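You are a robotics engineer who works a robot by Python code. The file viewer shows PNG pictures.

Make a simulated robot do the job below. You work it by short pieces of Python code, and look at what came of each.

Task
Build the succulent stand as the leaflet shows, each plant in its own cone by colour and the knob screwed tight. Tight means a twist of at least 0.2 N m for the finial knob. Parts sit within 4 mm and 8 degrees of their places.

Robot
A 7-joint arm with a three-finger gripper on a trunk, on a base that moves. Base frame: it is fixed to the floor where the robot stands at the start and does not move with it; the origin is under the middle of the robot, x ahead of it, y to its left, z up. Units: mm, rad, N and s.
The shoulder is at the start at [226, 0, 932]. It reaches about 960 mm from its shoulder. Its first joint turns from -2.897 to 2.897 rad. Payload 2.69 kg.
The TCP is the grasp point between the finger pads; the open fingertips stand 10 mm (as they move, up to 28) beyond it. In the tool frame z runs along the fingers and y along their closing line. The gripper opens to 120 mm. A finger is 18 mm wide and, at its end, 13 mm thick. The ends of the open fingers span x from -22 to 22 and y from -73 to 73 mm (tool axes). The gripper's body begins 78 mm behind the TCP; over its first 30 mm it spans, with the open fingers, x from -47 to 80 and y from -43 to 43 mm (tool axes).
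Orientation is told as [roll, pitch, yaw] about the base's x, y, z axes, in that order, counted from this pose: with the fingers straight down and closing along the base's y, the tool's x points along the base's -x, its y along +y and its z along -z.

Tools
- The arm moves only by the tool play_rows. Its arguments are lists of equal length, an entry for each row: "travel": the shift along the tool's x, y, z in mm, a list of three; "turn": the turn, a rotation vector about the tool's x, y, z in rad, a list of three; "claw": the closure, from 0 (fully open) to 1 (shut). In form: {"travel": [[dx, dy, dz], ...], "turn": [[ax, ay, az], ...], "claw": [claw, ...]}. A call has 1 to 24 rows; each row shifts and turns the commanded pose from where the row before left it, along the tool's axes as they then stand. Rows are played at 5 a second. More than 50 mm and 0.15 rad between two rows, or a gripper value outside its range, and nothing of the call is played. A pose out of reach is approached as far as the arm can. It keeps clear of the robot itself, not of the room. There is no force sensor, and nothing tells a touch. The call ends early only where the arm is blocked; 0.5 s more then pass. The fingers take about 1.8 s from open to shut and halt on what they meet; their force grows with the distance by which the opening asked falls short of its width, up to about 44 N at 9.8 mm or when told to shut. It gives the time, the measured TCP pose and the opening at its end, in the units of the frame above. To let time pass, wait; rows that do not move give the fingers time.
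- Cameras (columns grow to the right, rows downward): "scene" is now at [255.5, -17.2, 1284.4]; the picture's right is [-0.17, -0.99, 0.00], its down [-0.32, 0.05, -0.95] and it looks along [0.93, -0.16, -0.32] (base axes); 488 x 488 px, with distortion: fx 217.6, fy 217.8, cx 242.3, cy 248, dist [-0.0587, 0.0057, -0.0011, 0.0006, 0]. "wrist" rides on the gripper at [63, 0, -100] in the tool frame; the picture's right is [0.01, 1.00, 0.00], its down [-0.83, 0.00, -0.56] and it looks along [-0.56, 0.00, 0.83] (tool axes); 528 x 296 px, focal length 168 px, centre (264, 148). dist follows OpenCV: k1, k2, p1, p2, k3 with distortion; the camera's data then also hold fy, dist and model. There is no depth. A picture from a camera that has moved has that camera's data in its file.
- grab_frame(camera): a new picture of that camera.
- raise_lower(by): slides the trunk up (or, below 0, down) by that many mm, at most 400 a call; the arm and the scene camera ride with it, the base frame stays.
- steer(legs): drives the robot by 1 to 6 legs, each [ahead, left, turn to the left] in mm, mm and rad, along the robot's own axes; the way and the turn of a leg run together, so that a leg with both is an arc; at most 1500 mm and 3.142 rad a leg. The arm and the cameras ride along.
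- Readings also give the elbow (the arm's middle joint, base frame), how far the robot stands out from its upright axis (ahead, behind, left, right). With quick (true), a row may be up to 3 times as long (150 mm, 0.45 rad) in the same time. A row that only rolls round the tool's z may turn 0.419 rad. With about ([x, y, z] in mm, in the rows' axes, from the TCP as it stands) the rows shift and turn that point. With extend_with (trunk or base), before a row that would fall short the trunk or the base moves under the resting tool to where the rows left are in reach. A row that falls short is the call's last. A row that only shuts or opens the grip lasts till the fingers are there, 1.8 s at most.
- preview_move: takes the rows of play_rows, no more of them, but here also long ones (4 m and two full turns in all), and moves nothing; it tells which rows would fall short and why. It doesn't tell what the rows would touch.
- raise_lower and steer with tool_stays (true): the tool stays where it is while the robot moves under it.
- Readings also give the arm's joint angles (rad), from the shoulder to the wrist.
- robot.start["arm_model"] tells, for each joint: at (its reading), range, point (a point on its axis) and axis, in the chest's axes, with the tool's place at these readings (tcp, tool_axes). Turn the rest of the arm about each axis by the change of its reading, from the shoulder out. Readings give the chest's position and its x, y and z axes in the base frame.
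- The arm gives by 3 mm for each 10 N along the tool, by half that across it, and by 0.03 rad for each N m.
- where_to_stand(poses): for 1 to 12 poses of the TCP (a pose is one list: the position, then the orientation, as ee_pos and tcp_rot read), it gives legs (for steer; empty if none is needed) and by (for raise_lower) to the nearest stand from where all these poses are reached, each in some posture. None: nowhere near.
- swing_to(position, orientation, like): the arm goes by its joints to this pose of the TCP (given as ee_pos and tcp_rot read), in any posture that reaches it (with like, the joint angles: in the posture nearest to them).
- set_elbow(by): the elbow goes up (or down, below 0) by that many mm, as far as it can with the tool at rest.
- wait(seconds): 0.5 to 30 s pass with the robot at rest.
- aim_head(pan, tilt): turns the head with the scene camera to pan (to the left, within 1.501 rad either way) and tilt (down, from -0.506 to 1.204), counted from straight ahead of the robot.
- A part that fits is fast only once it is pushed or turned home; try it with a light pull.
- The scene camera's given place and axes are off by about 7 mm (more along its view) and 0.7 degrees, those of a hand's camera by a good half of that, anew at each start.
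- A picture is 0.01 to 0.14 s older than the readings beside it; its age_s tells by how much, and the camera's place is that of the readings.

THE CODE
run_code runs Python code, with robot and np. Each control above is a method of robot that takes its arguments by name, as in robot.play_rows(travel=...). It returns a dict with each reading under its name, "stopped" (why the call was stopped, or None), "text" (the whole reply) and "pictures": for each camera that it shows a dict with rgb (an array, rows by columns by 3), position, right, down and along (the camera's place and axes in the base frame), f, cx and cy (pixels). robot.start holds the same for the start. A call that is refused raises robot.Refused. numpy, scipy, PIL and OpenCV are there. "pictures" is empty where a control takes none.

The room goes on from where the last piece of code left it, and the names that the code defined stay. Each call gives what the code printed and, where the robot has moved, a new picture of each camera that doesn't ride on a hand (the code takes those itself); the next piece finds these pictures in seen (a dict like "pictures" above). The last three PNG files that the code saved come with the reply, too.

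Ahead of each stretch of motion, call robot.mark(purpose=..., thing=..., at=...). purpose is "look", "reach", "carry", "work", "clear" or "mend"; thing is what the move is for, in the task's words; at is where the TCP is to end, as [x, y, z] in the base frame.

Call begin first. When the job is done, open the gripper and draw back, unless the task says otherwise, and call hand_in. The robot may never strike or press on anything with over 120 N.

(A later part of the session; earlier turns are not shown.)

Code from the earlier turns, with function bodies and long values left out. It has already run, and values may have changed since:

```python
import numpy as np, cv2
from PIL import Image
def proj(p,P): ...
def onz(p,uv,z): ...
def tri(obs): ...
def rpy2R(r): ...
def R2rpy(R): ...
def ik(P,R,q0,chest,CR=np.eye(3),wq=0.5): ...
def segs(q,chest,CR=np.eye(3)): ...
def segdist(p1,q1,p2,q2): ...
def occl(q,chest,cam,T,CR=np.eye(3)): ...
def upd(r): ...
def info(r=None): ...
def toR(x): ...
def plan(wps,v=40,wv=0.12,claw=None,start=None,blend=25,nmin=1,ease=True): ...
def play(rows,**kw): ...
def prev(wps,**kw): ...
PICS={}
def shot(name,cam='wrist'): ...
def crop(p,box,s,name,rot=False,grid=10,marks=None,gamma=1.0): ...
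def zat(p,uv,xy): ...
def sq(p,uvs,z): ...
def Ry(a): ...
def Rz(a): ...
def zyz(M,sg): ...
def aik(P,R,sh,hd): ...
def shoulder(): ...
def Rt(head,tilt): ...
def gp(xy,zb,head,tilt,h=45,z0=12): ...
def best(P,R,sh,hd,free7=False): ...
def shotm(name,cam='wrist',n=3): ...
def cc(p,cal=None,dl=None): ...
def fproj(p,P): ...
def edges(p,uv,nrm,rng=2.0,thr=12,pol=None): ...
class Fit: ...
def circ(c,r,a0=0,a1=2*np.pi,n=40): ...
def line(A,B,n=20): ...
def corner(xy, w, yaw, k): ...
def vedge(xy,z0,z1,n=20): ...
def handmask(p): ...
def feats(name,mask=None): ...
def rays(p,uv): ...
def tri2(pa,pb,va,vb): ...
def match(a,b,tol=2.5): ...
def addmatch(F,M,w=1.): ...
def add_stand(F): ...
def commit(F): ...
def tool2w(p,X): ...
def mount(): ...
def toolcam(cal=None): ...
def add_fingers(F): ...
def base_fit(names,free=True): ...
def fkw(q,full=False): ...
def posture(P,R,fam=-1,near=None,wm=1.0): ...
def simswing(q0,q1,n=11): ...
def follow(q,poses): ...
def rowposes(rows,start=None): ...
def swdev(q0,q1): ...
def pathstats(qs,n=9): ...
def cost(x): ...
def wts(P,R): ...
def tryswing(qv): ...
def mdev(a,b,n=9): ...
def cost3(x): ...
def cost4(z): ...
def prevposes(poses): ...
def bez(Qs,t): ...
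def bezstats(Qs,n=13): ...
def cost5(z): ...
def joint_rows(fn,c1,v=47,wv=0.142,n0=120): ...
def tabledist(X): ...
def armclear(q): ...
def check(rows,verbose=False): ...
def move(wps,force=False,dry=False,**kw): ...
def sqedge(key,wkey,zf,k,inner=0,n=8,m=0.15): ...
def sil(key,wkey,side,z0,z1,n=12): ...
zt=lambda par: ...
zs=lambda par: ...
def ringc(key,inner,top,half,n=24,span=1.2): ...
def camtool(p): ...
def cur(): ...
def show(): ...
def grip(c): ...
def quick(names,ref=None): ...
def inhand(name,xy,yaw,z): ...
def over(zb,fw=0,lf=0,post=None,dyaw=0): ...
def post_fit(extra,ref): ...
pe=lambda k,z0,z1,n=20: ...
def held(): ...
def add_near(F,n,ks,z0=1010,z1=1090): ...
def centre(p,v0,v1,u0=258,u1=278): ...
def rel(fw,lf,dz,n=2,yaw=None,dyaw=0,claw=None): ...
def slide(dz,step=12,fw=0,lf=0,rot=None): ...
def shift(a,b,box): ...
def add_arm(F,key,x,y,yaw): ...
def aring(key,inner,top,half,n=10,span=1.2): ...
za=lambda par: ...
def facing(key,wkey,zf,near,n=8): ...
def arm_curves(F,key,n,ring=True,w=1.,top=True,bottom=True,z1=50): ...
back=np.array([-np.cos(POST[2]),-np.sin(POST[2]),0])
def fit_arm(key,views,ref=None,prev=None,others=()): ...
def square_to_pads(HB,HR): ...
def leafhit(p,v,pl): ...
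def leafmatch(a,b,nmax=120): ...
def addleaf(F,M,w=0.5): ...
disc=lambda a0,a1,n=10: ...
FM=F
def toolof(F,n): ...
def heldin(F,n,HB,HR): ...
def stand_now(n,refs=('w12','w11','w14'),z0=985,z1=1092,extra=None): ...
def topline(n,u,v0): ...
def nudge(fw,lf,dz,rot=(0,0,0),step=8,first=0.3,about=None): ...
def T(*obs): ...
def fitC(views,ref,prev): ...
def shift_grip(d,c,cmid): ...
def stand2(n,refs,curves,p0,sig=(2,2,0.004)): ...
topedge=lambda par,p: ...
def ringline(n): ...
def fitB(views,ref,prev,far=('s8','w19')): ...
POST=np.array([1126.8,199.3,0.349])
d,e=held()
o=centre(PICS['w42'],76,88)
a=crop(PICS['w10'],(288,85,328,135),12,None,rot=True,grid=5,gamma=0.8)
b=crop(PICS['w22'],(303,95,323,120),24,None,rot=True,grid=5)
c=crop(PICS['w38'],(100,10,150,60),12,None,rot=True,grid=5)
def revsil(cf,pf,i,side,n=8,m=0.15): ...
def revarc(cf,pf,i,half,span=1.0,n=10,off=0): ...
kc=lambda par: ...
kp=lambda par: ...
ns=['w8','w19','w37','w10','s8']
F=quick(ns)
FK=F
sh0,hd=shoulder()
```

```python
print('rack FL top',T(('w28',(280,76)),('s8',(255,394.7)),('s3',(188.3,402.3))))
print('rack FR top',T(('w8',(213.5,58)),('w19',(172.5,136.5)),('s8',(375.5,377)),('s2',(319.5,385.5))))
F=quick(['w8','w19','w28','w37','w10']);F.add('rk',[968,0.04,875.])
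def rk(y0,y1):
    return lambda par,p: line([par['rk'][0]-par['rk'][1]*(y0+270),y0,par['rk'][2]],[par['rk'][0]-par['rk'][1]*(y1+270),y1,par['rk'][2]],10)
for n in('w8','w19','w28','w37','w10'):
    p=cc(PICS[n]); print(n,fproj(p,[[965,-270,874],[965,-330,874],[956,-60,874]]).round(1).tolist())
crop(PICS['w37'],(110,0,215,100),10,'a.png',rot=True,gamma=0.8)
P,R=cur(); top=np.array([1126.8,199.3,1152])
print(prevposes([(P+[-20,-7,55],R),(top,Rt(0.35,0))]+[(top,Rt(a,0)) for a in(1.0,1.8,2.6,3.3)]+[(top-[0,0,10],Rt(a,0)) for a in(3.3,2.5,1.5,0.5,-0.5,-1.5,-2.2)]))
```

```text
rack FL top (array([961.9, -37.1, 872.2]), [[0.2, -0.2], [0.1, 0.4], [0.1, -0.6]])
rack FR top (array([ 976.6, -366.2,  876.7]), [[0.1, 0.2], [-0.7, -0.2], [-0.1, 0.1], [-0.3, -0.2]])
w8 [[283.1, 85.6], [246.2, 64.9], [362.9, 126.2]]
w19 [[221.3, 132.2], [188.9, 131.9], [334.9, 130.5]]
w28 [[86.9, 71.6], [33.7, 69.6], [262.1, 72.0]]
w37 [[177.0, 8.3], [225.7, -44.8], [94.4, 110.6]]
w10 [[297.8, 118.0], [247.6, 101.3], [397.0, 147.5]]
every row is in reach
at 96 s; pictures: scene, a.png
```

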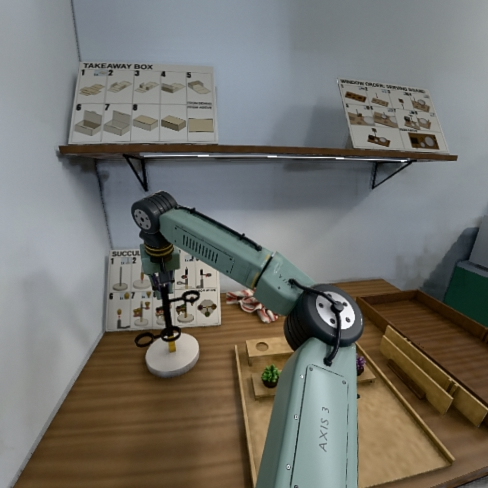

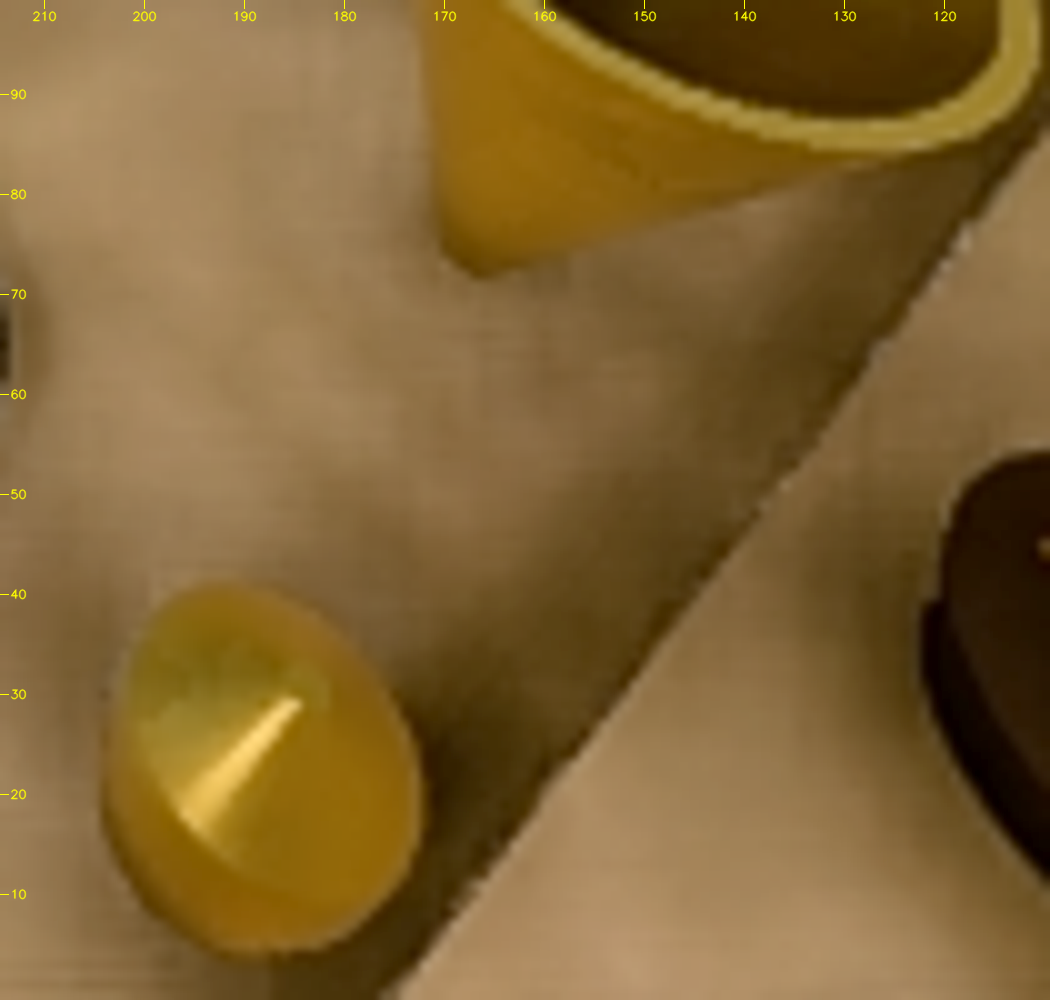

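```python
print([onz(cc(PICS['w37']),uv,874.5).round(1) for uv in[(173,0),(160,19),(135,53),(111,86)]])
KN=FK.par['kn']; Pk=np.r_[KN,891.8]; hk=0.345
robot.mark(purpose='clear',thing='third arm',at=(cur()[0]+50*back+[0,0,25]).tolist())
grip(0.68); P,R=cur()
r=move([(P+48*back+[0,0,25],R)],v=30)
if r:
    shotm('w45')
    robot.mark(purpose='reach',thing='finial knob',at=Pk.tolist())
    r=move([((1010,0,1090),Rt(0.345,0.3)),((965,-200,1010),Rt(hk,0.1)),(Pk+[-2,-1,72],Rt(hk,0),0.715)],v=45)
    if r:
        show(); p=shotm('w46'); crop(p,(170,50,390,200),6,'a.png',rot=True,gamma=0.8)
        p=shotm('s46','scene'); crop(p,(115,260,215,385),8,'b.png')
        crop(PICS['w45'],(150,20,400,190),5,'c.png',rot=True,gamma=0.8)
```

```text
[array([ 970.5, -272.4,  874.5]), array([ 968.7, -249.4,  874.5]), array([ 965.6, -196.9,  874.5]), array([ 961.3, -128.2,  874.5])]
{'stopped': None, 'time_s': 96.9, 'ee_pos': [1120.8, 194.1, 1098.7], 'tcp_rot': [0.003, -0.424, 0.35], 'width': 37.9, 'joint angles': [0.668, 1.904, -1.176, 1.555, 1.635, -1.63, 0.702], 'elbow': [852.8, -122.8, 1170.3], 'chest position': [456.4, 27.9, 1038.5], 'robot x, y, heading': [327.1, 12.8, 0.089]}
rows 3 clear table/post/wall [131.  88. 197.] min elbow z 1172.0 end q [ 0.76  1.93 -1.09  1.67  1.7  -1.68  0.76] err 0.0
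{'stopped': None, 'time_s': 98.0, 'ee_pos': [1075.5, 179.0, 1124.1], 'tcp_rot': [0.003, -0.424, 0.35], 'width': 37.9, 'joint angles': [0.754, 1.934, -1.089, 1.67, 1.703, -1.679, 0.763], 'elbow': [837.3, -143.7, 1180.6], 'chest position': [456.5, 28.0, 1038.5], 'robot x, y, heading': [327.2, 12.8, 0.089]}
rows 13 clear table/post/wall [132. 129. 224.] min elbow z 1052.0 end q [ 1.56  1.57 -1.15  1.71  1.63 -1.99 -0.09] err 0.0
{'stopped': None, 'time_s': 101.1, 'ee_pos': [948.7, -273.0, 967.4], 'tcp_rot': [-0.003, 0.004, 0.347], 'width': 33.5, 'joint angles': [1.646, 1.82, -1.365, 1.707, 1.847, -1.737, -0.147], 'elbow': [593.2, -311.2, 1135.0], 'chest position': [456.4, 28.0, 1038.6], 'robot x, y, heading': [327.2, 12.8, 0.089]}
tool by camera [ 948.  -273.4  967.1] [-0.002  0.003  0.349]
at 101 s; pictures: scene, a.png, b.png, c.png
```

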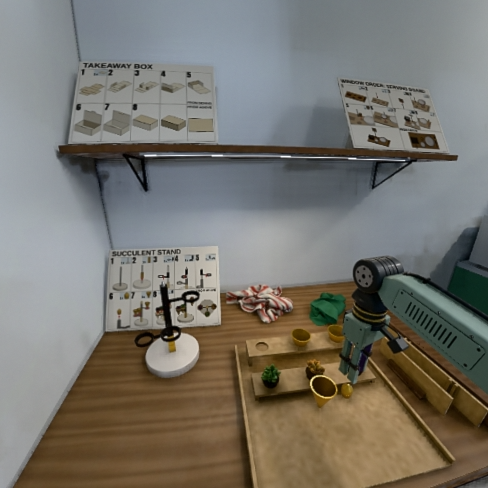

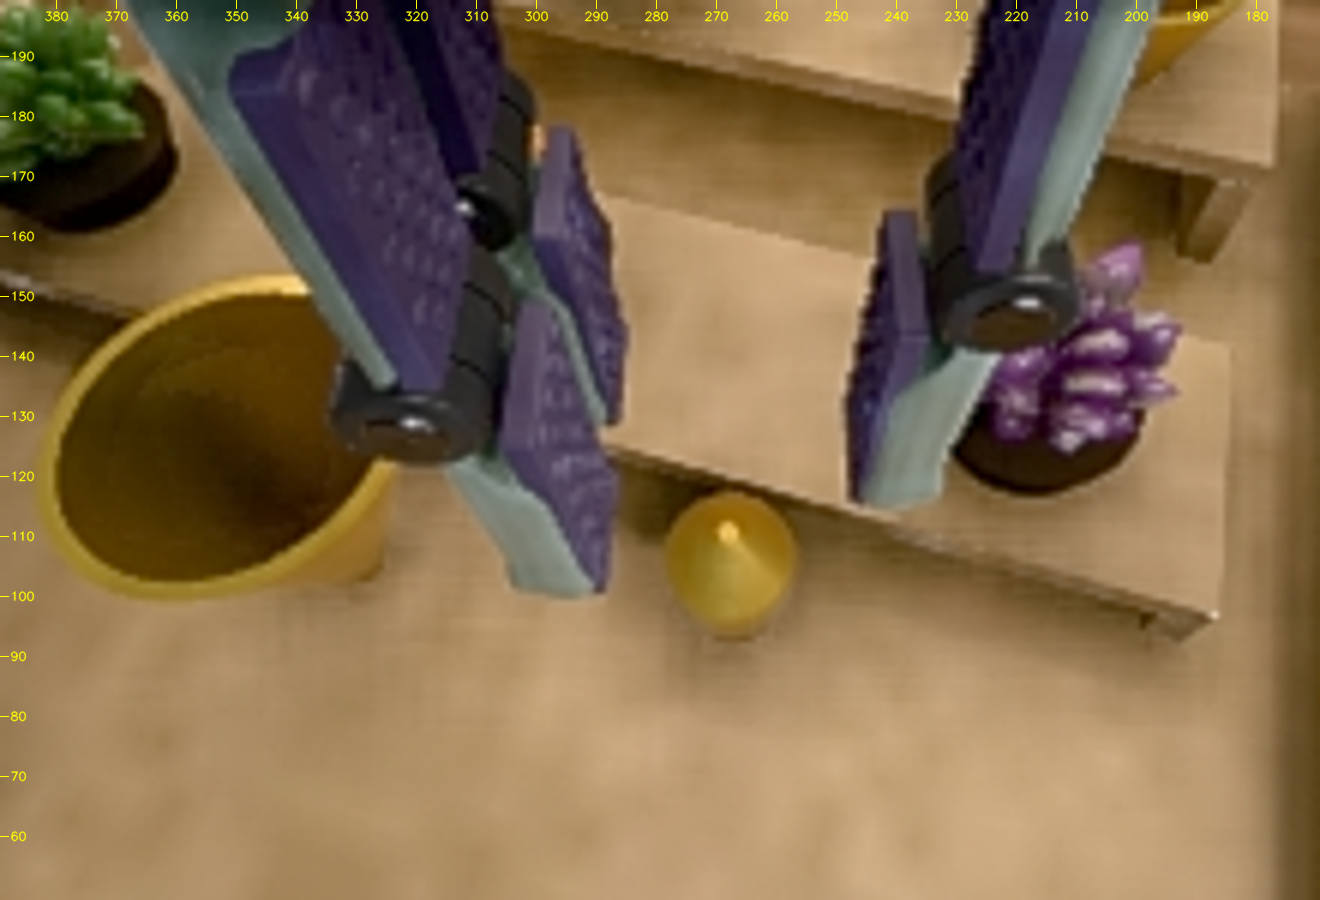

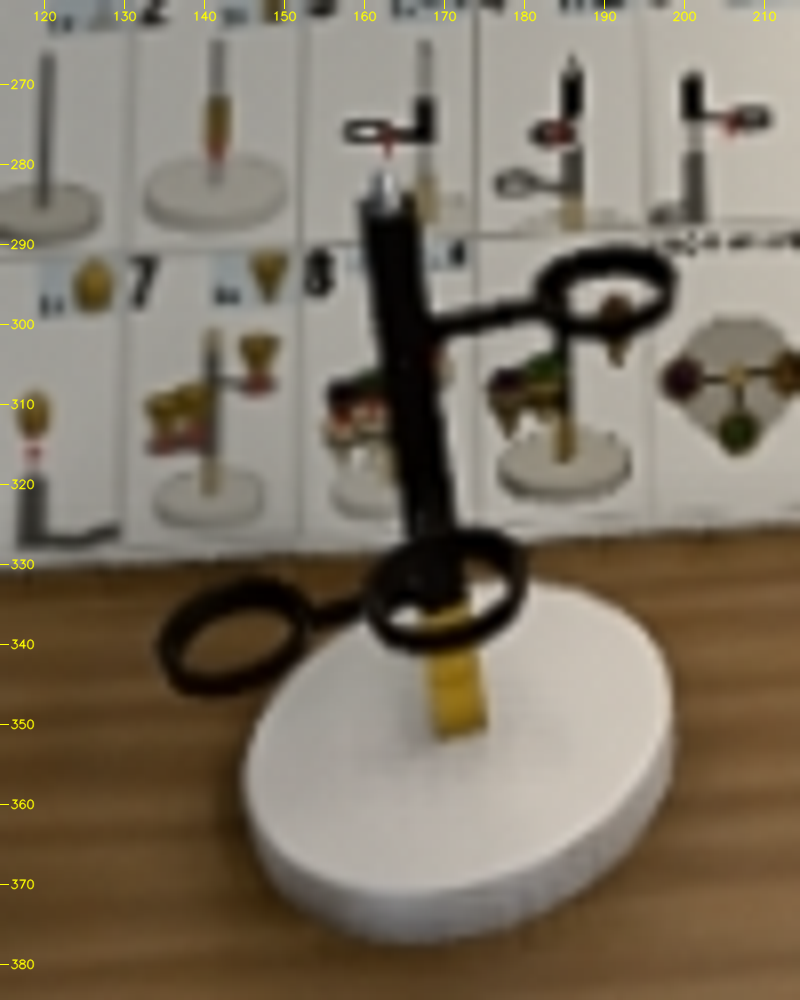

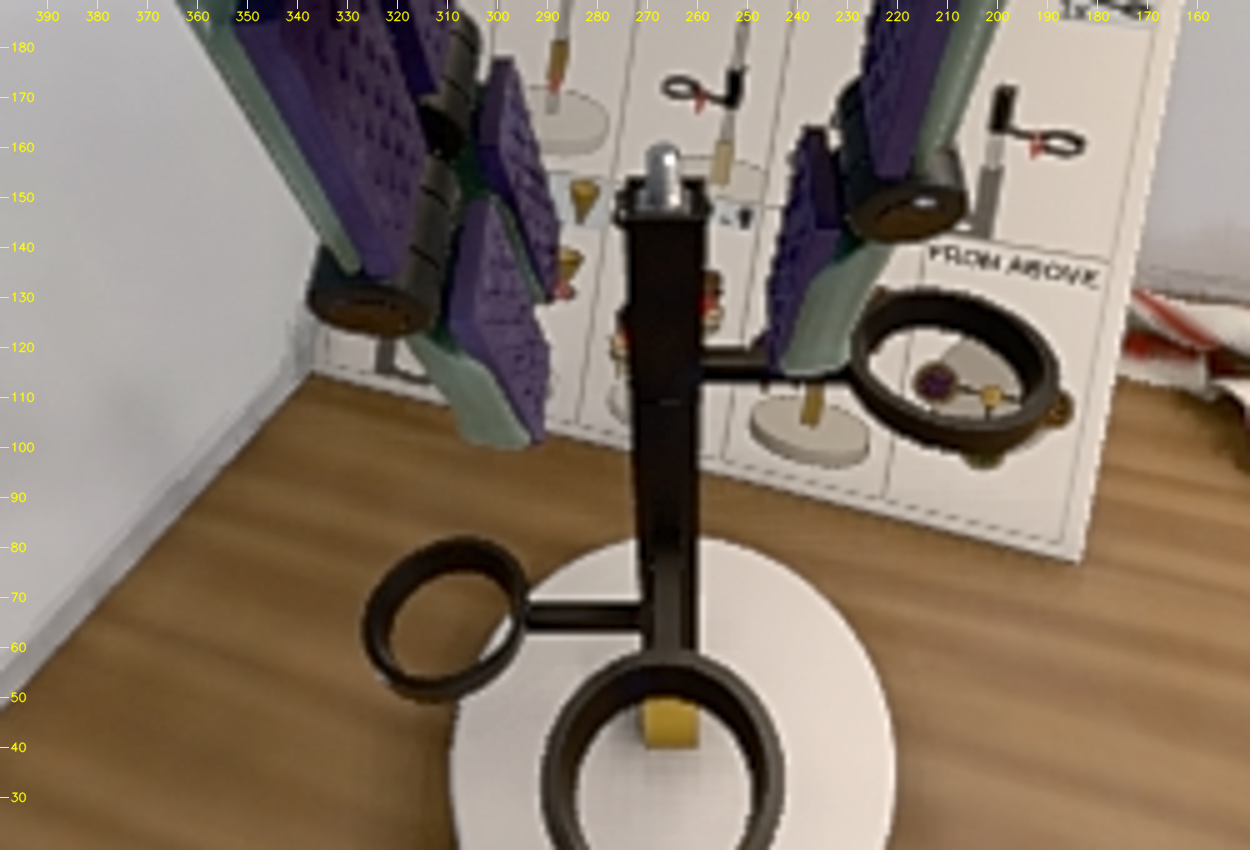

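```python
F=quick(['w46','w37','w8','w19','w10'],'w46');
for k in F.par:
    if k!='dl_w46': F.sig[k][:]=[.7,.7,.7,1,1,1]
F.add('zt',[858.3],0.4);F.add('kn',FK.par['kn']);F.add('kr',FK.par['kr'],0.2);F.add('kz',FK.par['kz'],0.6);F.add('rk',[971,0.045,874.5],[5,0.01,3])
F.cur=[dict(c) for c in FK.cur if c['name']!='s8'];F.pts=list(FK.pts)
F.curve('w46',revarc(kc,kp,2,'far',1.5,16),rng=1.3,thr=6);F.curve('w46',revarc(kc,kp,1,'near',1.3,14),rng=1.3,thr=6,w=0.5);F.point('w46',lambda par:kc(par)+[0,0,par['kz'][2]],(267.9,110.8),1)
F.curve('w46',rk(-360,-290),rng=1.5,thr=8);F.curve('w46',rk(-258,-246),rng=1.5,thr=8);F.curve('w37',rk(-268,-150),rng=1.5,thr=8);F.curve('w8',rk(-362,-335),rng=1.5,thr=8);F.curve('w10',rk(-362,-330),rng=1.5,thr=8)
F.solve((2,1.3,1),keys=['zt','kn','kr','kz','rk']); F.draw('w46',(180,85,300,135),10,'a.png'); FK2=F
```

```text
zt [858.232] +- [0.34]
kn [ 951.423 -270.447] +- [0.175 0.169]
kr [11.229 12.97  12.913  2.03 ] +- [0.165 0.123 0.12  0.193]
kz [10.986 25.253 36.247] +- [0.495 0.379 0.393]
rk [969.14    0.053 878.015] +- [0.209 0.002 0.458]
res [('w8', 9, -0.01, 0.05), ('w19', 10, 0.1, 0.11), ('w10', 7, -0.09, 0.25), ('w8', 5, 0.16, 0.39), ('w8', 5, -0.19, 0.33), ('w8', 5, 0.15, 0.15), ('w8', 5, -0.56, 0.56), ('w19', 5, -0.01, 0.09), ('w19', 4, 0.14, 0.28), ('w10', 1, 0.59, 0.59), ('w10', 5, -0.0, 0.13), ('w8', 5, 0.04, 0.04), ('w8', 5, -0.58, 0.58), ('w19', 4, 0.91, 0.91), ('w37', 14, 0.02, 0.07), ('w37', 12, 0.15, 0.29), ('w46', 16, 0.02, 0.08), ('w46', 8, -0.69, 0.69), ('w46', 10, 0.02, 0.06), ('w46', 10, -0.02, 0.07), ('w37', 10, -0.0, 0.16), ('w8', 10, 0.04, 0.08), ('w10', 10, -0.02, 0.03)]
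pts [('w37', [-0.4, -0.1]), ('w8', [-0.2, -0.4]), ('w19', [1.0, 0.6]), ('w46', [0.0, -0.2])]
at 101 s; pictures: a.png
```

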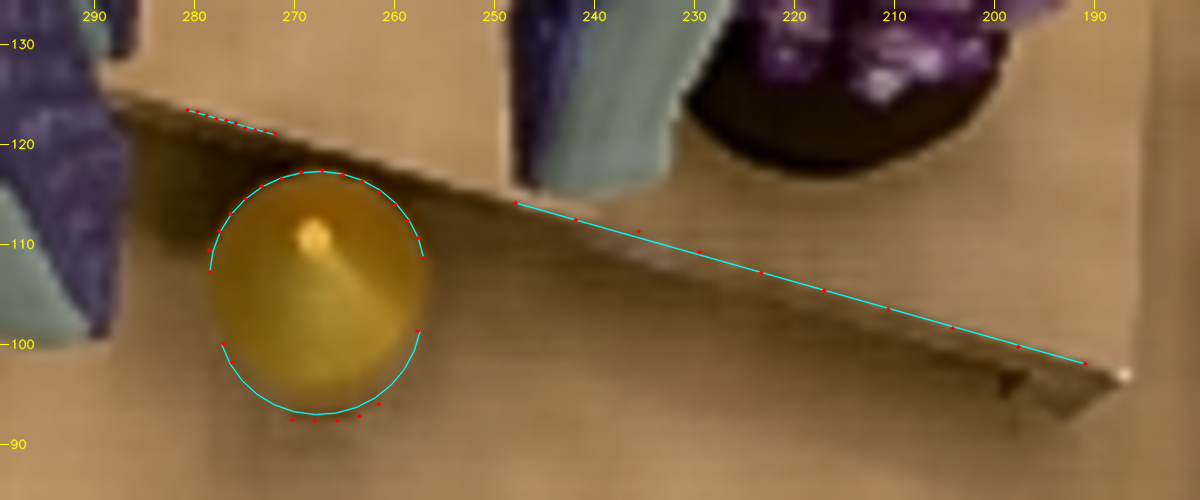

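```python
KN=FK2.par['kn']; hk=0.34; Pk=np.r_[KN+[-1.5,0],893.7]
r=move([(Pk+[0,0,17],Rt(hk,0),0.733)],v=18)
show(); p=shotm('w47')
def knob_in(n):
    F=quick([n,'w46'],n); F.sig['dl_w46'][:]=[.8,.8,.8,1,1,1]
    F.add('zt',[858.3],0.5);F.add('kn',FK2.par['kn']);F.add('kr',FK2.par['kr'],0.12);F.add('kz',FK2.par['kz'],0.3);F.add('rk',FK2.par['rk'],[1,0.003,0.6])
    F.cur=[dict(c) for c in FK2.cur if c['name']=='w46'];F.pts=[q for q in FK2.pts if q[0]=='w46']
    F.curve(n,revarc(kc,kp,2,'far',1.2,14),rng=1.5,thr=6);F.curve(n,revarc(kc,kp,0,'near',0.9,12),rng=1.5,thr=5,w=0.6);F.curve(n,revarc(kc,kp,3,'far',3,10),rng=1.3,thr=6,w=0.5)
    F.curve(n,rk(-362,-315),rng=1.5,thr=8)
    return F
F=knob_in('w47');F.solve((2,1.3,1),keys=['zt','kn','rk']);F.draw('w47',(215,85,325,165),10,'a.png',0.8)
P,R=cur(); print('knob in tool',R.T@(np.r_[F.par['kn'],858.3]-P),'tcp to rack edge',(F.par['rk'][0]-F.par['rk'][1]*(P[1]+270)-P[0]))
```

```text
rows 5 clear table/post/wall [128. 432. 644.] min elbow z 1107.0 end q [ 1.65  1.75 -1.44  1.77  1.77 -1.66 -0.11] err 0.0
{'stopped': None, 'time_s': 102.7, 'ee_pos': [951.0, -270.3, 912.5], 'tcp_rot': [0.001, 0.002, 0.338], 'width': 32.0, 'joint angles': [1.648, 1.754, -1.44, 1.759, 1.775, -1.665, -0.112], 'elbow': [595.5, -313.4, 1106.1], 'chest position': [454.9, 26.5, 1037.0], 'robot x, y, heading': [327.2, 12.8, 0.089]}
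tool by camera [ 951.1 -270.6  912.3] [0.    0.002 0.338]
zt [858.278] +- [0.464]
kn [ 952.327 -270.186] +- [0.251 0.171]
rk [970.035   0.053 878.131] +- [0.319 0.002 0.555]
res [('w46', 16, -0.02, 0.08), ('w46', 8, -0.66, 0.66), ('w46', 10, -0.02, 0.05), ('w46', 10, -0.02, 0.06), ('w47', 14, 0.03, 0.09), ('w47', 12, 0.18, 0.26), ('w47', 10, -0.05, 0.1), ('w47', 10, 0.01, 0.06)]
pts [('w46', [0.1, -0.1])]
knob in tool [-1.361 -0.057 53.968] tcp to rack edge 18.957212777151653
at 103 s; pictures: scene, a.png
```

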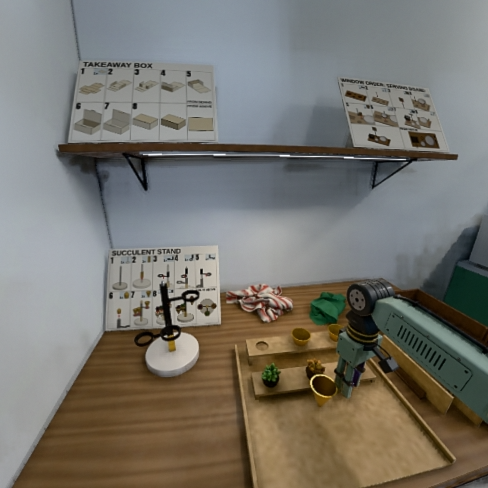

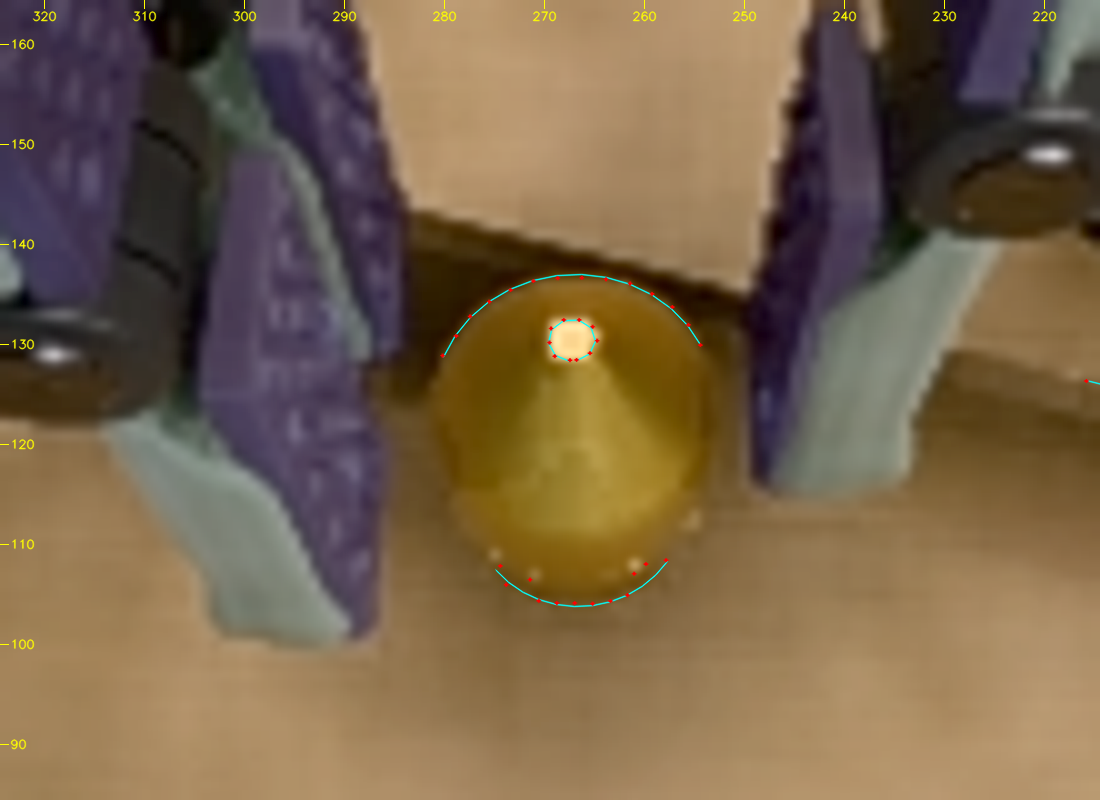

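```python
r=rel(0,0,-18.5,3); show(); shotm('w48')
if not r['stopped'] and cur()[0][2]<896:
    grip(0.84); show(); p=shotm('w49')
    F=knob_in('w49'); F.cur=[c for c in F.cur if c['name']=='w49']; F.pts=[]; F.cur.pop(); F.sig['zt'][:]=0.4
    F.solve((2,1.3,1),keys=['zt','kn']); P,R=cur(); KB=R.T@(np.r_[F.par['kn'],F.par['zt']]-P); print('knob bottom in tool',KB); FK3=F
    Image.fromarray(np.hstack([crop(PICS['w48'],(230,90,310,175),8,None,rot=True,gamma=0.8),F.draw('w49',(230,90,310,175),8,None,0.8)])).save('a.png')
```

```text
{'stopped': None, 'time_s': 103.8, 'ee_pos': [950.8, -270.7, 890.8], 'tcp_rot': [0.001, 0.004, 0.338], 'width': 32.0, 'joint angles': [1.651, 1.726, -1.464, 1.775, 1.744, -1.646, -0.106], 'elbow': [594.0, -317.2, 1094.7], 'chest position': [455.0, 26.5, 1037.0], 'robot x, y, heading': [327.2, 12.8, 0.089]}
tool by camera [ 950.8 -270.6  893. ] [-0.001  0.004  0.339]
{'stopped': None, 'time_s': 104.5, 'ee_pos': [950.6, -270.8, 890.9], 'tcp_rot': [-0.001, 0.004, 0.338], 'width': 26.6, 'joint angles': [1.651, 1.726, -1.463, 1.775, 1.744, -1.646, -0.106], 'elbow': [594.0, -317.2, 1094.7], 'chest position': [454.9, 26.5, 1037.0], 'robot x, y, heading': [327.2, 12.8, 0.089]}
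tool by camera [ 950.6 -270.7  893.1] [-0.001  0.004  0.338]
zt [858.239] +- [0.379]
kn [ 952.141 -269.723] +- [0.252 0.164]
res [('w49', 14, 0.03, 0.1), ('w49', 11, 0.04, 0.15), ('w49', 10, -0.14, 0.14)]
knob bottom in tool [-1.852  0.404 34.903]
at 105 s; pictures: scene, a.png
```

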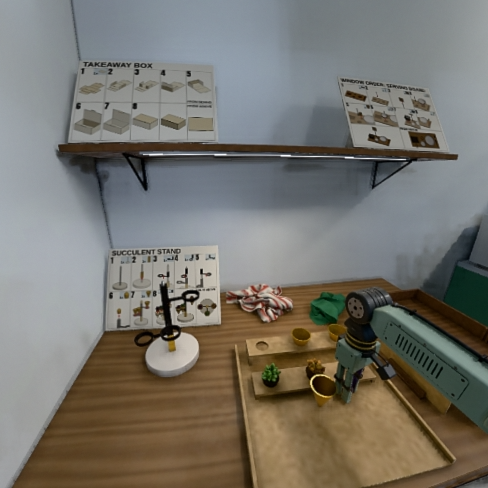

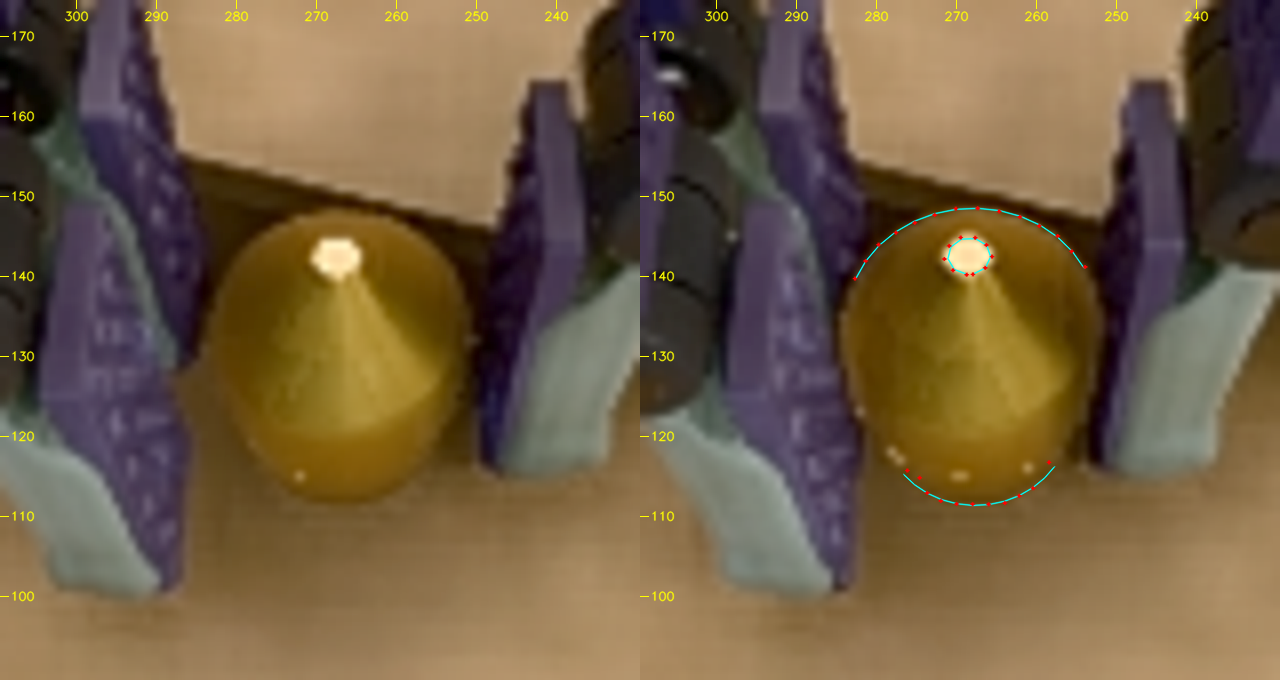

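```python
def kover(zb,yaw,xy=None):
    R=Rt(yaw,0); return np.r_[POST[:2] if xy is None else xy,zb]-R@KB,R
P,R=cur(); Y0=3.3; Pb,Rb=kover(1118,Y0); print(Pb)
robot.mark(purpose='carry',thing='finial knob',at=kover(1110,Y0)[0].tolist())
WP=[(P+[-1,0,30],R),(P+[-1,0,78],R),((985,-170,1060),Rt(1.2,0.0)),((1050,0,1135),Rt(2.25,0.0)),((1105,140,1157),Rt(3.1,0)),(Pb+[-2,-8,2],Rb),(Pb,Rb)]
r=move(WP,v=42,wv=0.145)
if r:
    show(); p=shotm('w50'); crop(p,(150,0,390,215),5,'a.png',rot=True,gamma=0.8)
    p=shotm('s50','scene'); crop(p,(125,220,205,320),10,'b.png',gamma=0.8)
```

```text
[1128.565  199.991 1152.903]
rows 24 clear table/post/wall [130. 126. 193.] min elbow z 1106.0 end q [ 0.27  2.11 -1.48  0.78  1.91 -2.01 -2.59] err 0.0
{'stopped': None, 'time_s': 109.8, 'ee_pos': [1129.4, 198.8, 1150.9], 'tcp_rot': [0.001, 0.0, -2.988], 'width': 26.6, 'joint angles': [0.274, 2.089, -1.429, 0.792, 1.871, -2.021, -2.576], 'elbow': [865.4, 13.2, 1221.4], 'chest position': [454.9, 26.7, 1038.4], 'robot x, y, heading': [327.2, 12.8, 0.089]}
tool by camera [1129.1  200.9 1150.9] [ 0.002  0.001 -2.988]
at 110 s; pictures: scene, a.png, b.png
```

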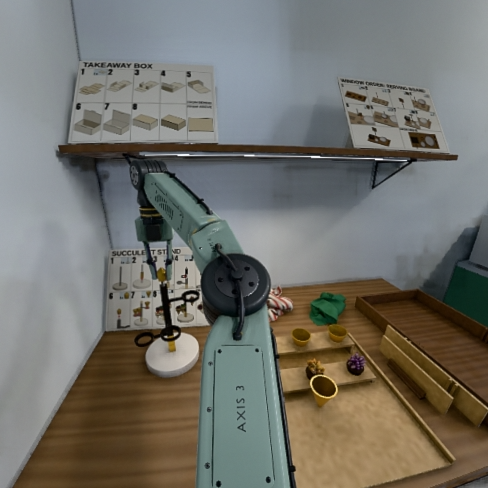

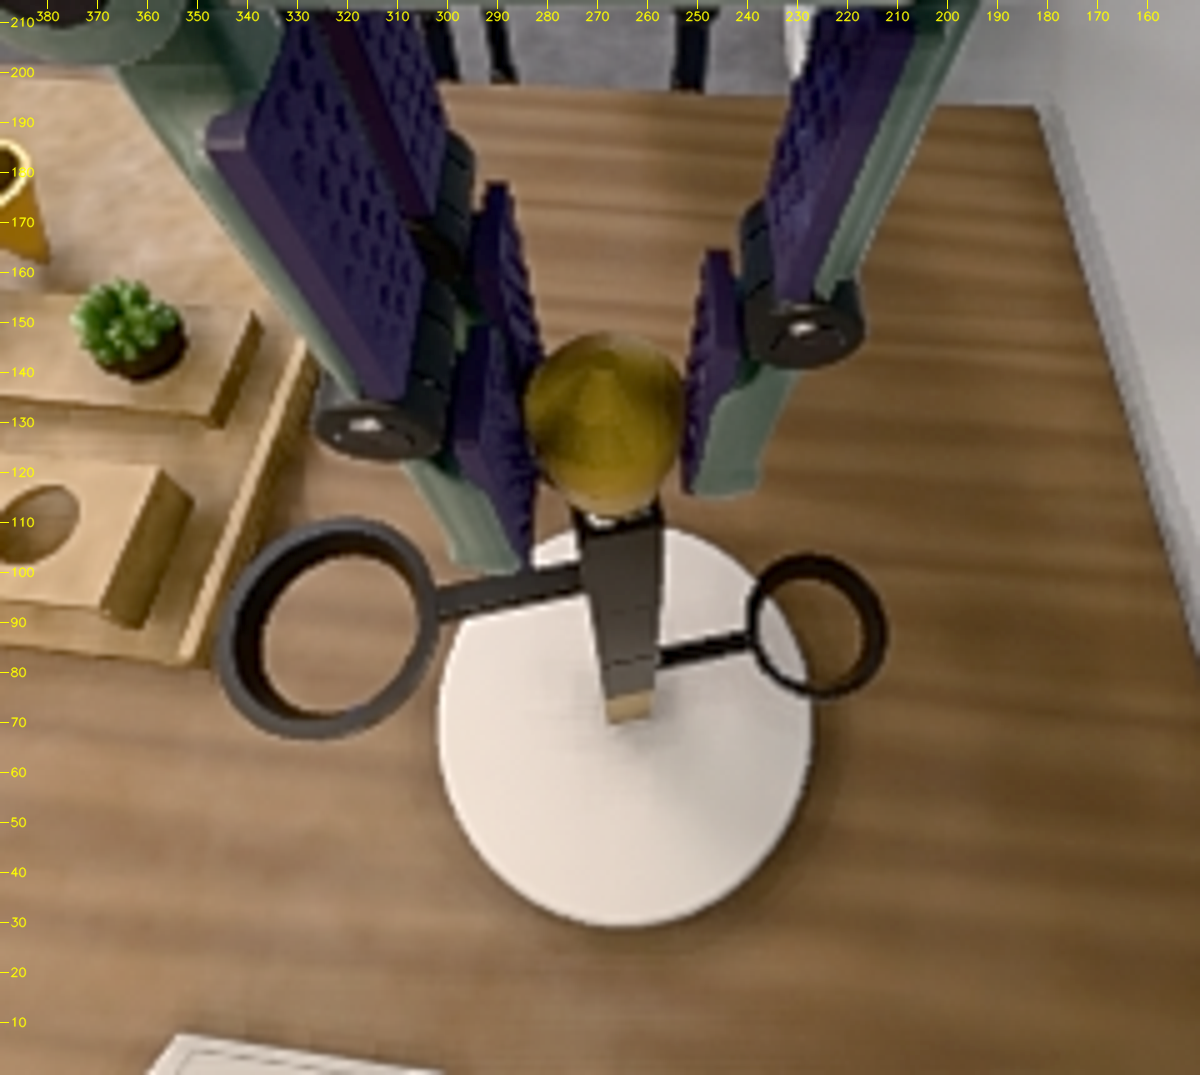

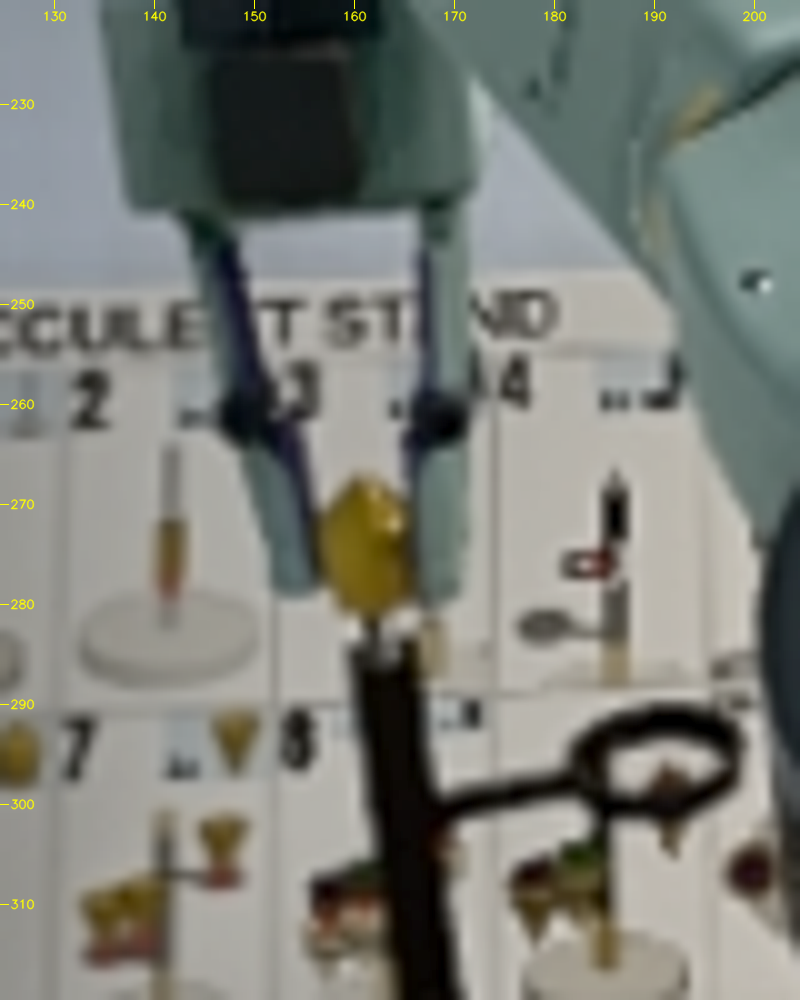

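```python
RDIR=[np.pi/2,np.pi,-np.pi/2]
def ringxy(par,i):
    po=par['post'];a=po[2]+RDIR[i]+par['ay'][i]; return po[:2]+par['L'][0]*np.array([np.cos(a),np.sin(a)])
def sring(i,inner,top,half,n=10,span=1.2,off=0):
    def fn(par,p):
        c=ringxy(par,i);a=np.arctan2(*(c-p['position'][:2])[::-1])+(0 if half=='far' else np.pi)+off
        return circ([c[0],c[1],par['az'][i]+(par['ring'][2] if top else 0)],par['ring'][inner]+(par['ring'][3] if top else 0),a-span,a+span,n)
    return fn
def ring_curves(F,n,i,w=0.7,mask=None):
    for inner,tp,half in((0,1,'far'),(1,0,'far'),(1,1,'near')): F.curve(n,sring(i,inner,tp,half,10,1.2 if inner==0 else 0.7),rng=1.3,w=w,thr=15,mask=mask)
def hm(n):
    m=np.ones(PICS[n]['rgb'].shape[:2],bool); return m
def stand_fit(ns,ref=None,sig=.7):
    F=quick(ns,ref)
    for n in ns:
        if n!=ref: F.sig['dl_'+n][:]=[sig,sig,sig,1,1,1]
    F.add('post',POST,[3,3,0.05]);F.add('disc',FM.par['disc'],[0.2,0.7]);F.add('ay',[0,0,0],0.02);F.add('az',[934,989.3,1044.6],1.);F.add('L',[72.1],0.2);F.add('ring',[22.35,18.75,9.2,4.15],0.15);F.add('aw',[18.55,13.25],0.15);F.add('ah',[54.7],0.3)
    return F
F=stand_fit(['w45','w43','w36','w50','s46'])
for n,rs in(('w45',(0,1,2)),('w43',(0,2)),('w36',(1,)),('w50',(0,2)),('s46',(0,))):
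    for i in rs: ring_curves(F,n,i)
F.curve('w45',disc(-2.2,0.15,20));F.curve('w43',disc(-1.6,0.15,16));F.curve('w50',disc(-1.4,1.6,30));F.curve('w50',disc(3.6,4.3,8));F.curve('w50',disc(2.3,2.9,8));F.curve('s46',disc(1.8,6.0,30),rng=1.2)
for n in('w45','w50'):
    for sd in(1,-1): F.curve(n,sil('post','aw',sd,1055,1095,12),rng=1.3)
F.curve('w45',facing('post','aw',lambda par:par['az'][2]+par['ah'][0],False),rng=1.3)
F.curve('w50',facing('post','aw',lambda par:par['az'][2]+par['ah'][0],True),rng=1.3,thr=8)
F.solve((2.5,1.3,1),keys=['post','ay','az','disc','L','ring','aw','ah','dl_w50','dl_w45']); FS=F
F.draw('w50',(205,20,355,160),8,'a.png',0.8);F.draw('w45',(180,0,335,170),7,'b.png',0.8)
P,R=toolof(F,'w50'); print('tool',P,'knob - post',P+R@KB-np.r_[F.par['post'][:2],0])
def knobline(n):
    p=PICS[n]; o=[]
    for (u,v),nr in(((268,148.3),(0,1)),((268,111.5),(0,1))):
        off,st=edges(p,np.array([[u+k,v] for k in(-2,0,2)],float),np.array([nr]*3,float),2,5); o.append(round(v+off.mean(),2))
    return o
print(knobline('w49'),knobline('w50'))
```

```text
post [1126.961  199.92     0.348] +- [0.41  0.364 0.009]
ay [ 0.003 -0.008 -0.002] +- [0.01  0.009 0.01 ]
az [ 935.403  990.616 1044.862] +- [0.449 0.511 0.341]
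disc [ 79.629 873.382] +- [0.121 0.446]
L [72.118] +- [0.134]
ring [22.272 18.757  9.129  3.988] +- [0.126 0.084 0.132 0.096]
aw [18.52 13.25] +- [0.113 0.15 ]
ah [54.944] +- [0.22]
dl_w50 [ 0.539 -0.009  0.01  -0.932  0.651  0.217] +- [0.389 0.414 0.496 0.754 0.793 0.908]
dl_w45 [ 0.422  0.372 -0.941 -0.013  0.486 -0.191] +- [0.384 0.374 0.46  0.873 0.902 0.818]
res [('w45', 10, -0.08, 0.17), ('w45', 10, -0.13, 0.16), ('w45', 10, -0.0, 0.11), ('w45', 9, 0.06, 0.2), ('w45', 10, -0.11, 0.12), ('w45', 8, 0.08, 0.08), ('w45', 9, 0.45, 0.45), ('w45', 10, 0.09, 0.22), ('w45', 10, -0.2, 0.2), ('w43', 10, 0.06, 0.09), ('w43', 10, -0.05, 0.09), ('w43', 10, -0.11, 0.14), ('w43', 10, -0.14, 0.14), ('w43', 10, -0.16, 0.18), ('w43', 9, 0.03, 0.05), ('w36', 7, -0.06, 0.06), ('w36', 6, -0.13, 0.15), ('w36', 10, -0.12, 0.12), ('w50', 10, 0.14, 0.19), ('w50', 10, -0.19, 0.19), ('w50', 9, 0.21, 0.36), ('w50', 6, 0.01, 0.11), ('w50', 10, 0.21, 0.21), ('w50', 9, 0.11, 0.12), ('s46', 10, 0.04, 0.08), ('s46', 10, -0.12, 0.13), ('s46', 10, 0.01, 0.05), ('w45', 19, -0.12, 0.12), ('w43', 15, 0.06, 0.08), ('w50', 30, -0.01, 0.09), ('w50', 5, 0.1, 0.1), ('w50', 7, 0.08, 0.08), ('s46', 30, -0.01, 0.08), ('w45', 10, -0.09, 0.39), ('w45', 10, 0.03, 0.11), ('w50', 8, 0.03, 0.23), ('w50', 12, -0.01, 0.26), ('w45', 6, -0.09, 0.09), ('w50', 6, 0.08, 0.08)]
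tool [1129.071  200.289 1150.931] knob - post [   0.373   -0.399 1116.029]
[np.float64(148.45), np.float64(111.48)] [np.float64(148.31), np.float64(110.36)]
at 110 s; pictures: a.png, b.png
```

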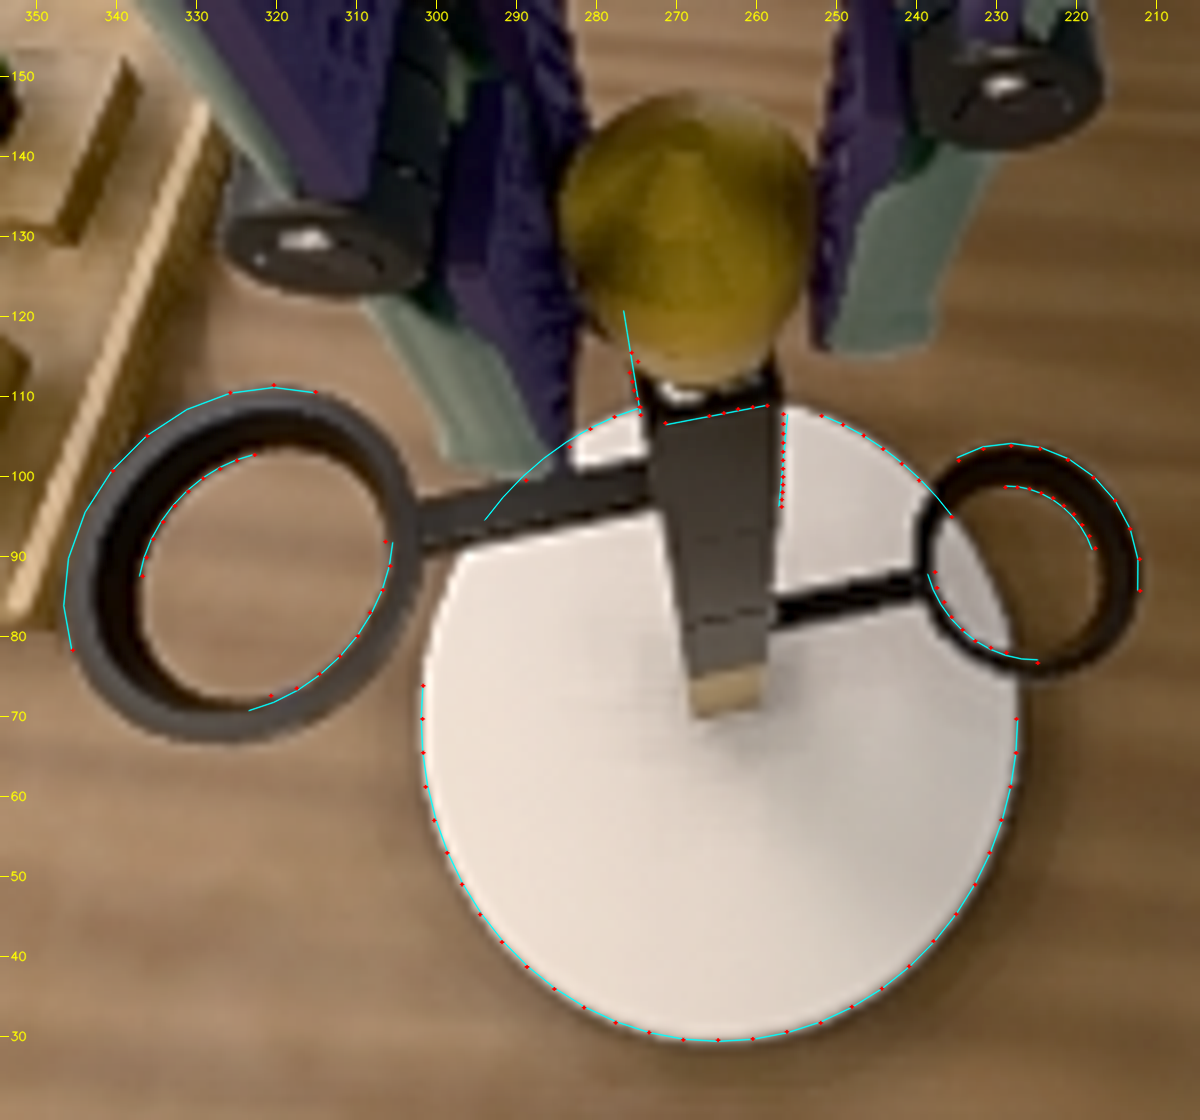

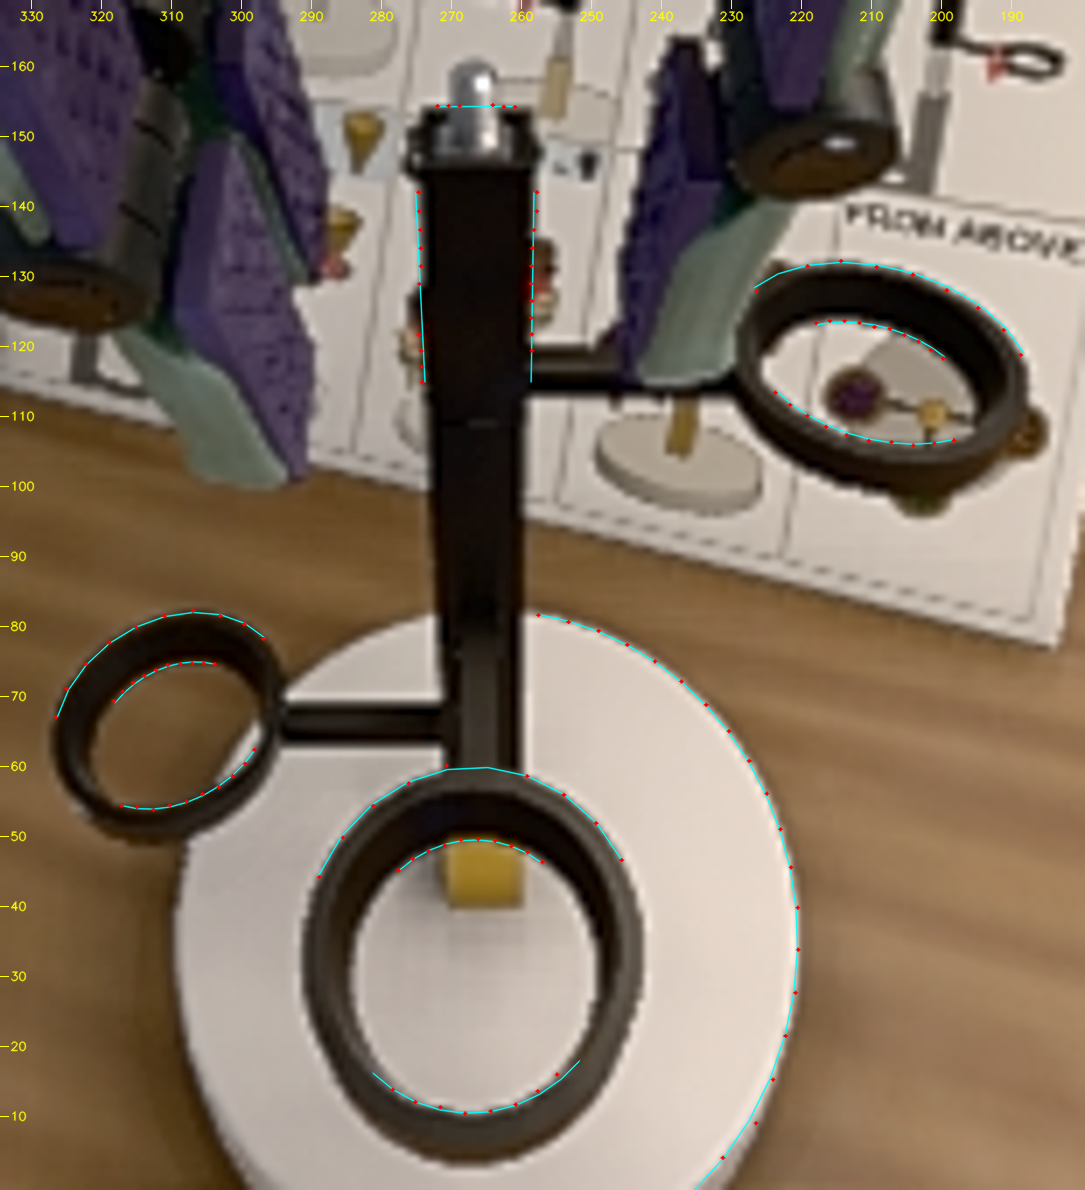

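```python
POST=FS.par['post'].copy()
HM=np.ones((296,528),np.uint8)
for poly in([(60,296),(125,215),(430,208),(505,296)],[(280,98),(303,97),(308,118),(331,124),(334,142),(368,200),(410,215),(280,215)],[(255,112),(234,112),(228,138),(211,140),(209,160),(188,215),(255,215)],[(250,108),(286,108),(286,152),(250,152)]):
    cv2.fillPoly(HM,[np.array(poly,np.int32)],0)
def hmask(uv): return HM[np.clip(uv[:,1].round().astype(int),0,295),np.clip(uv[:,0].round().astype(int),0,527)]>0
def state(n,show_=True):
    F=Fit(); F.add('dl_'+n,np.zeros(6),[1.0,1.0,1.0,1.2,1.2,1.2]); F.add('post',POST,[0.7,0.7,0.3])
    for k in('disc','ay','az','L','ring','aw','ah'): F.add(k,FS.par[k],[0.004]*3 if k=='ay' else 0.05)
    for i in range(3): ring_curves(F,n,i,mask=hmask)
    F.curve(n,disc(0,6.2,60),mask=hmask,thr=14)
    for sd in(1,-1): F.curve(n,sil('post','aw',sd,1055,1090,12),rng=1.3,mask=hmask)
    F.solve((3,1.5,1),show=False); P,R=toolof(F,n); kb=P+R@KB-np.r_[F.par['post'][:2],0]
    if show_: print(n,'stand',F.par['post'].round(3),'tool',P.round(1),R2rpy(R).round(4),'knob-post',kb.round(2),'+-',F.sd['dl_'+n][:3].round(2),'knob edge',knobline(n))
    return F,P,R,kb
F,P,R,kb=state('w50')
robot.mark(purpose='work',thing='finial knob',at=(P+[0,0,-8]).tolist())
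rel(-0.2,0.3,-8,3,yaw=0); shotm('w51'); F,P,R,kb=state('w51'); show()
F.draw('w51',(205,20,355,160),8,'a.png',0.8); p=shotm('s51','scene'); crop(p,(140,250,185,305),16,'b.png',gamma=0.8,grid=5)
```

```text
w50 stand [1126.976  200.17     0.345] tool [1129.   200.4 1150.9] [ 0.002  0.001 -2.988] knob-post [   0.29   -0.54 1116.03] +- [0.6  0.57 0.49] knob edge [np.float64(148.31), np.float64(110.36)]
{'stopped': None, 'time_s': 110.7, 'ee_pos': [1129.5, 198.4, 1144.0], 'tcp_rot': [-0.003, 0.002, -2.991], 'width': 26.6, 'joint angles': [0.288, 2.079, -1.422, 0.82, 1.871, -2.009, -2.56], 'elbow': [866.6, 8.7, 1218.6], 'chest position': [454.9, 26.7, 1038.5], 'robot x, y, heading': [327.2, 12.8, 0.089]}
w51 stand [1126.604  199.82     0.348] tool [1128.8  200.5 1144.3] [-0.     0.001 -2.989] knob-post [   0.5     0.   1109.44] +- [0.6  0.56 0.48] knob edge [np.float64(148.49), np.float64(111.41)]
tool by camera [1128.1  200.3 1145. ] [-0.001  0.001 -2.989]
at 111 s; pictures: scene, a.png, b.png
```

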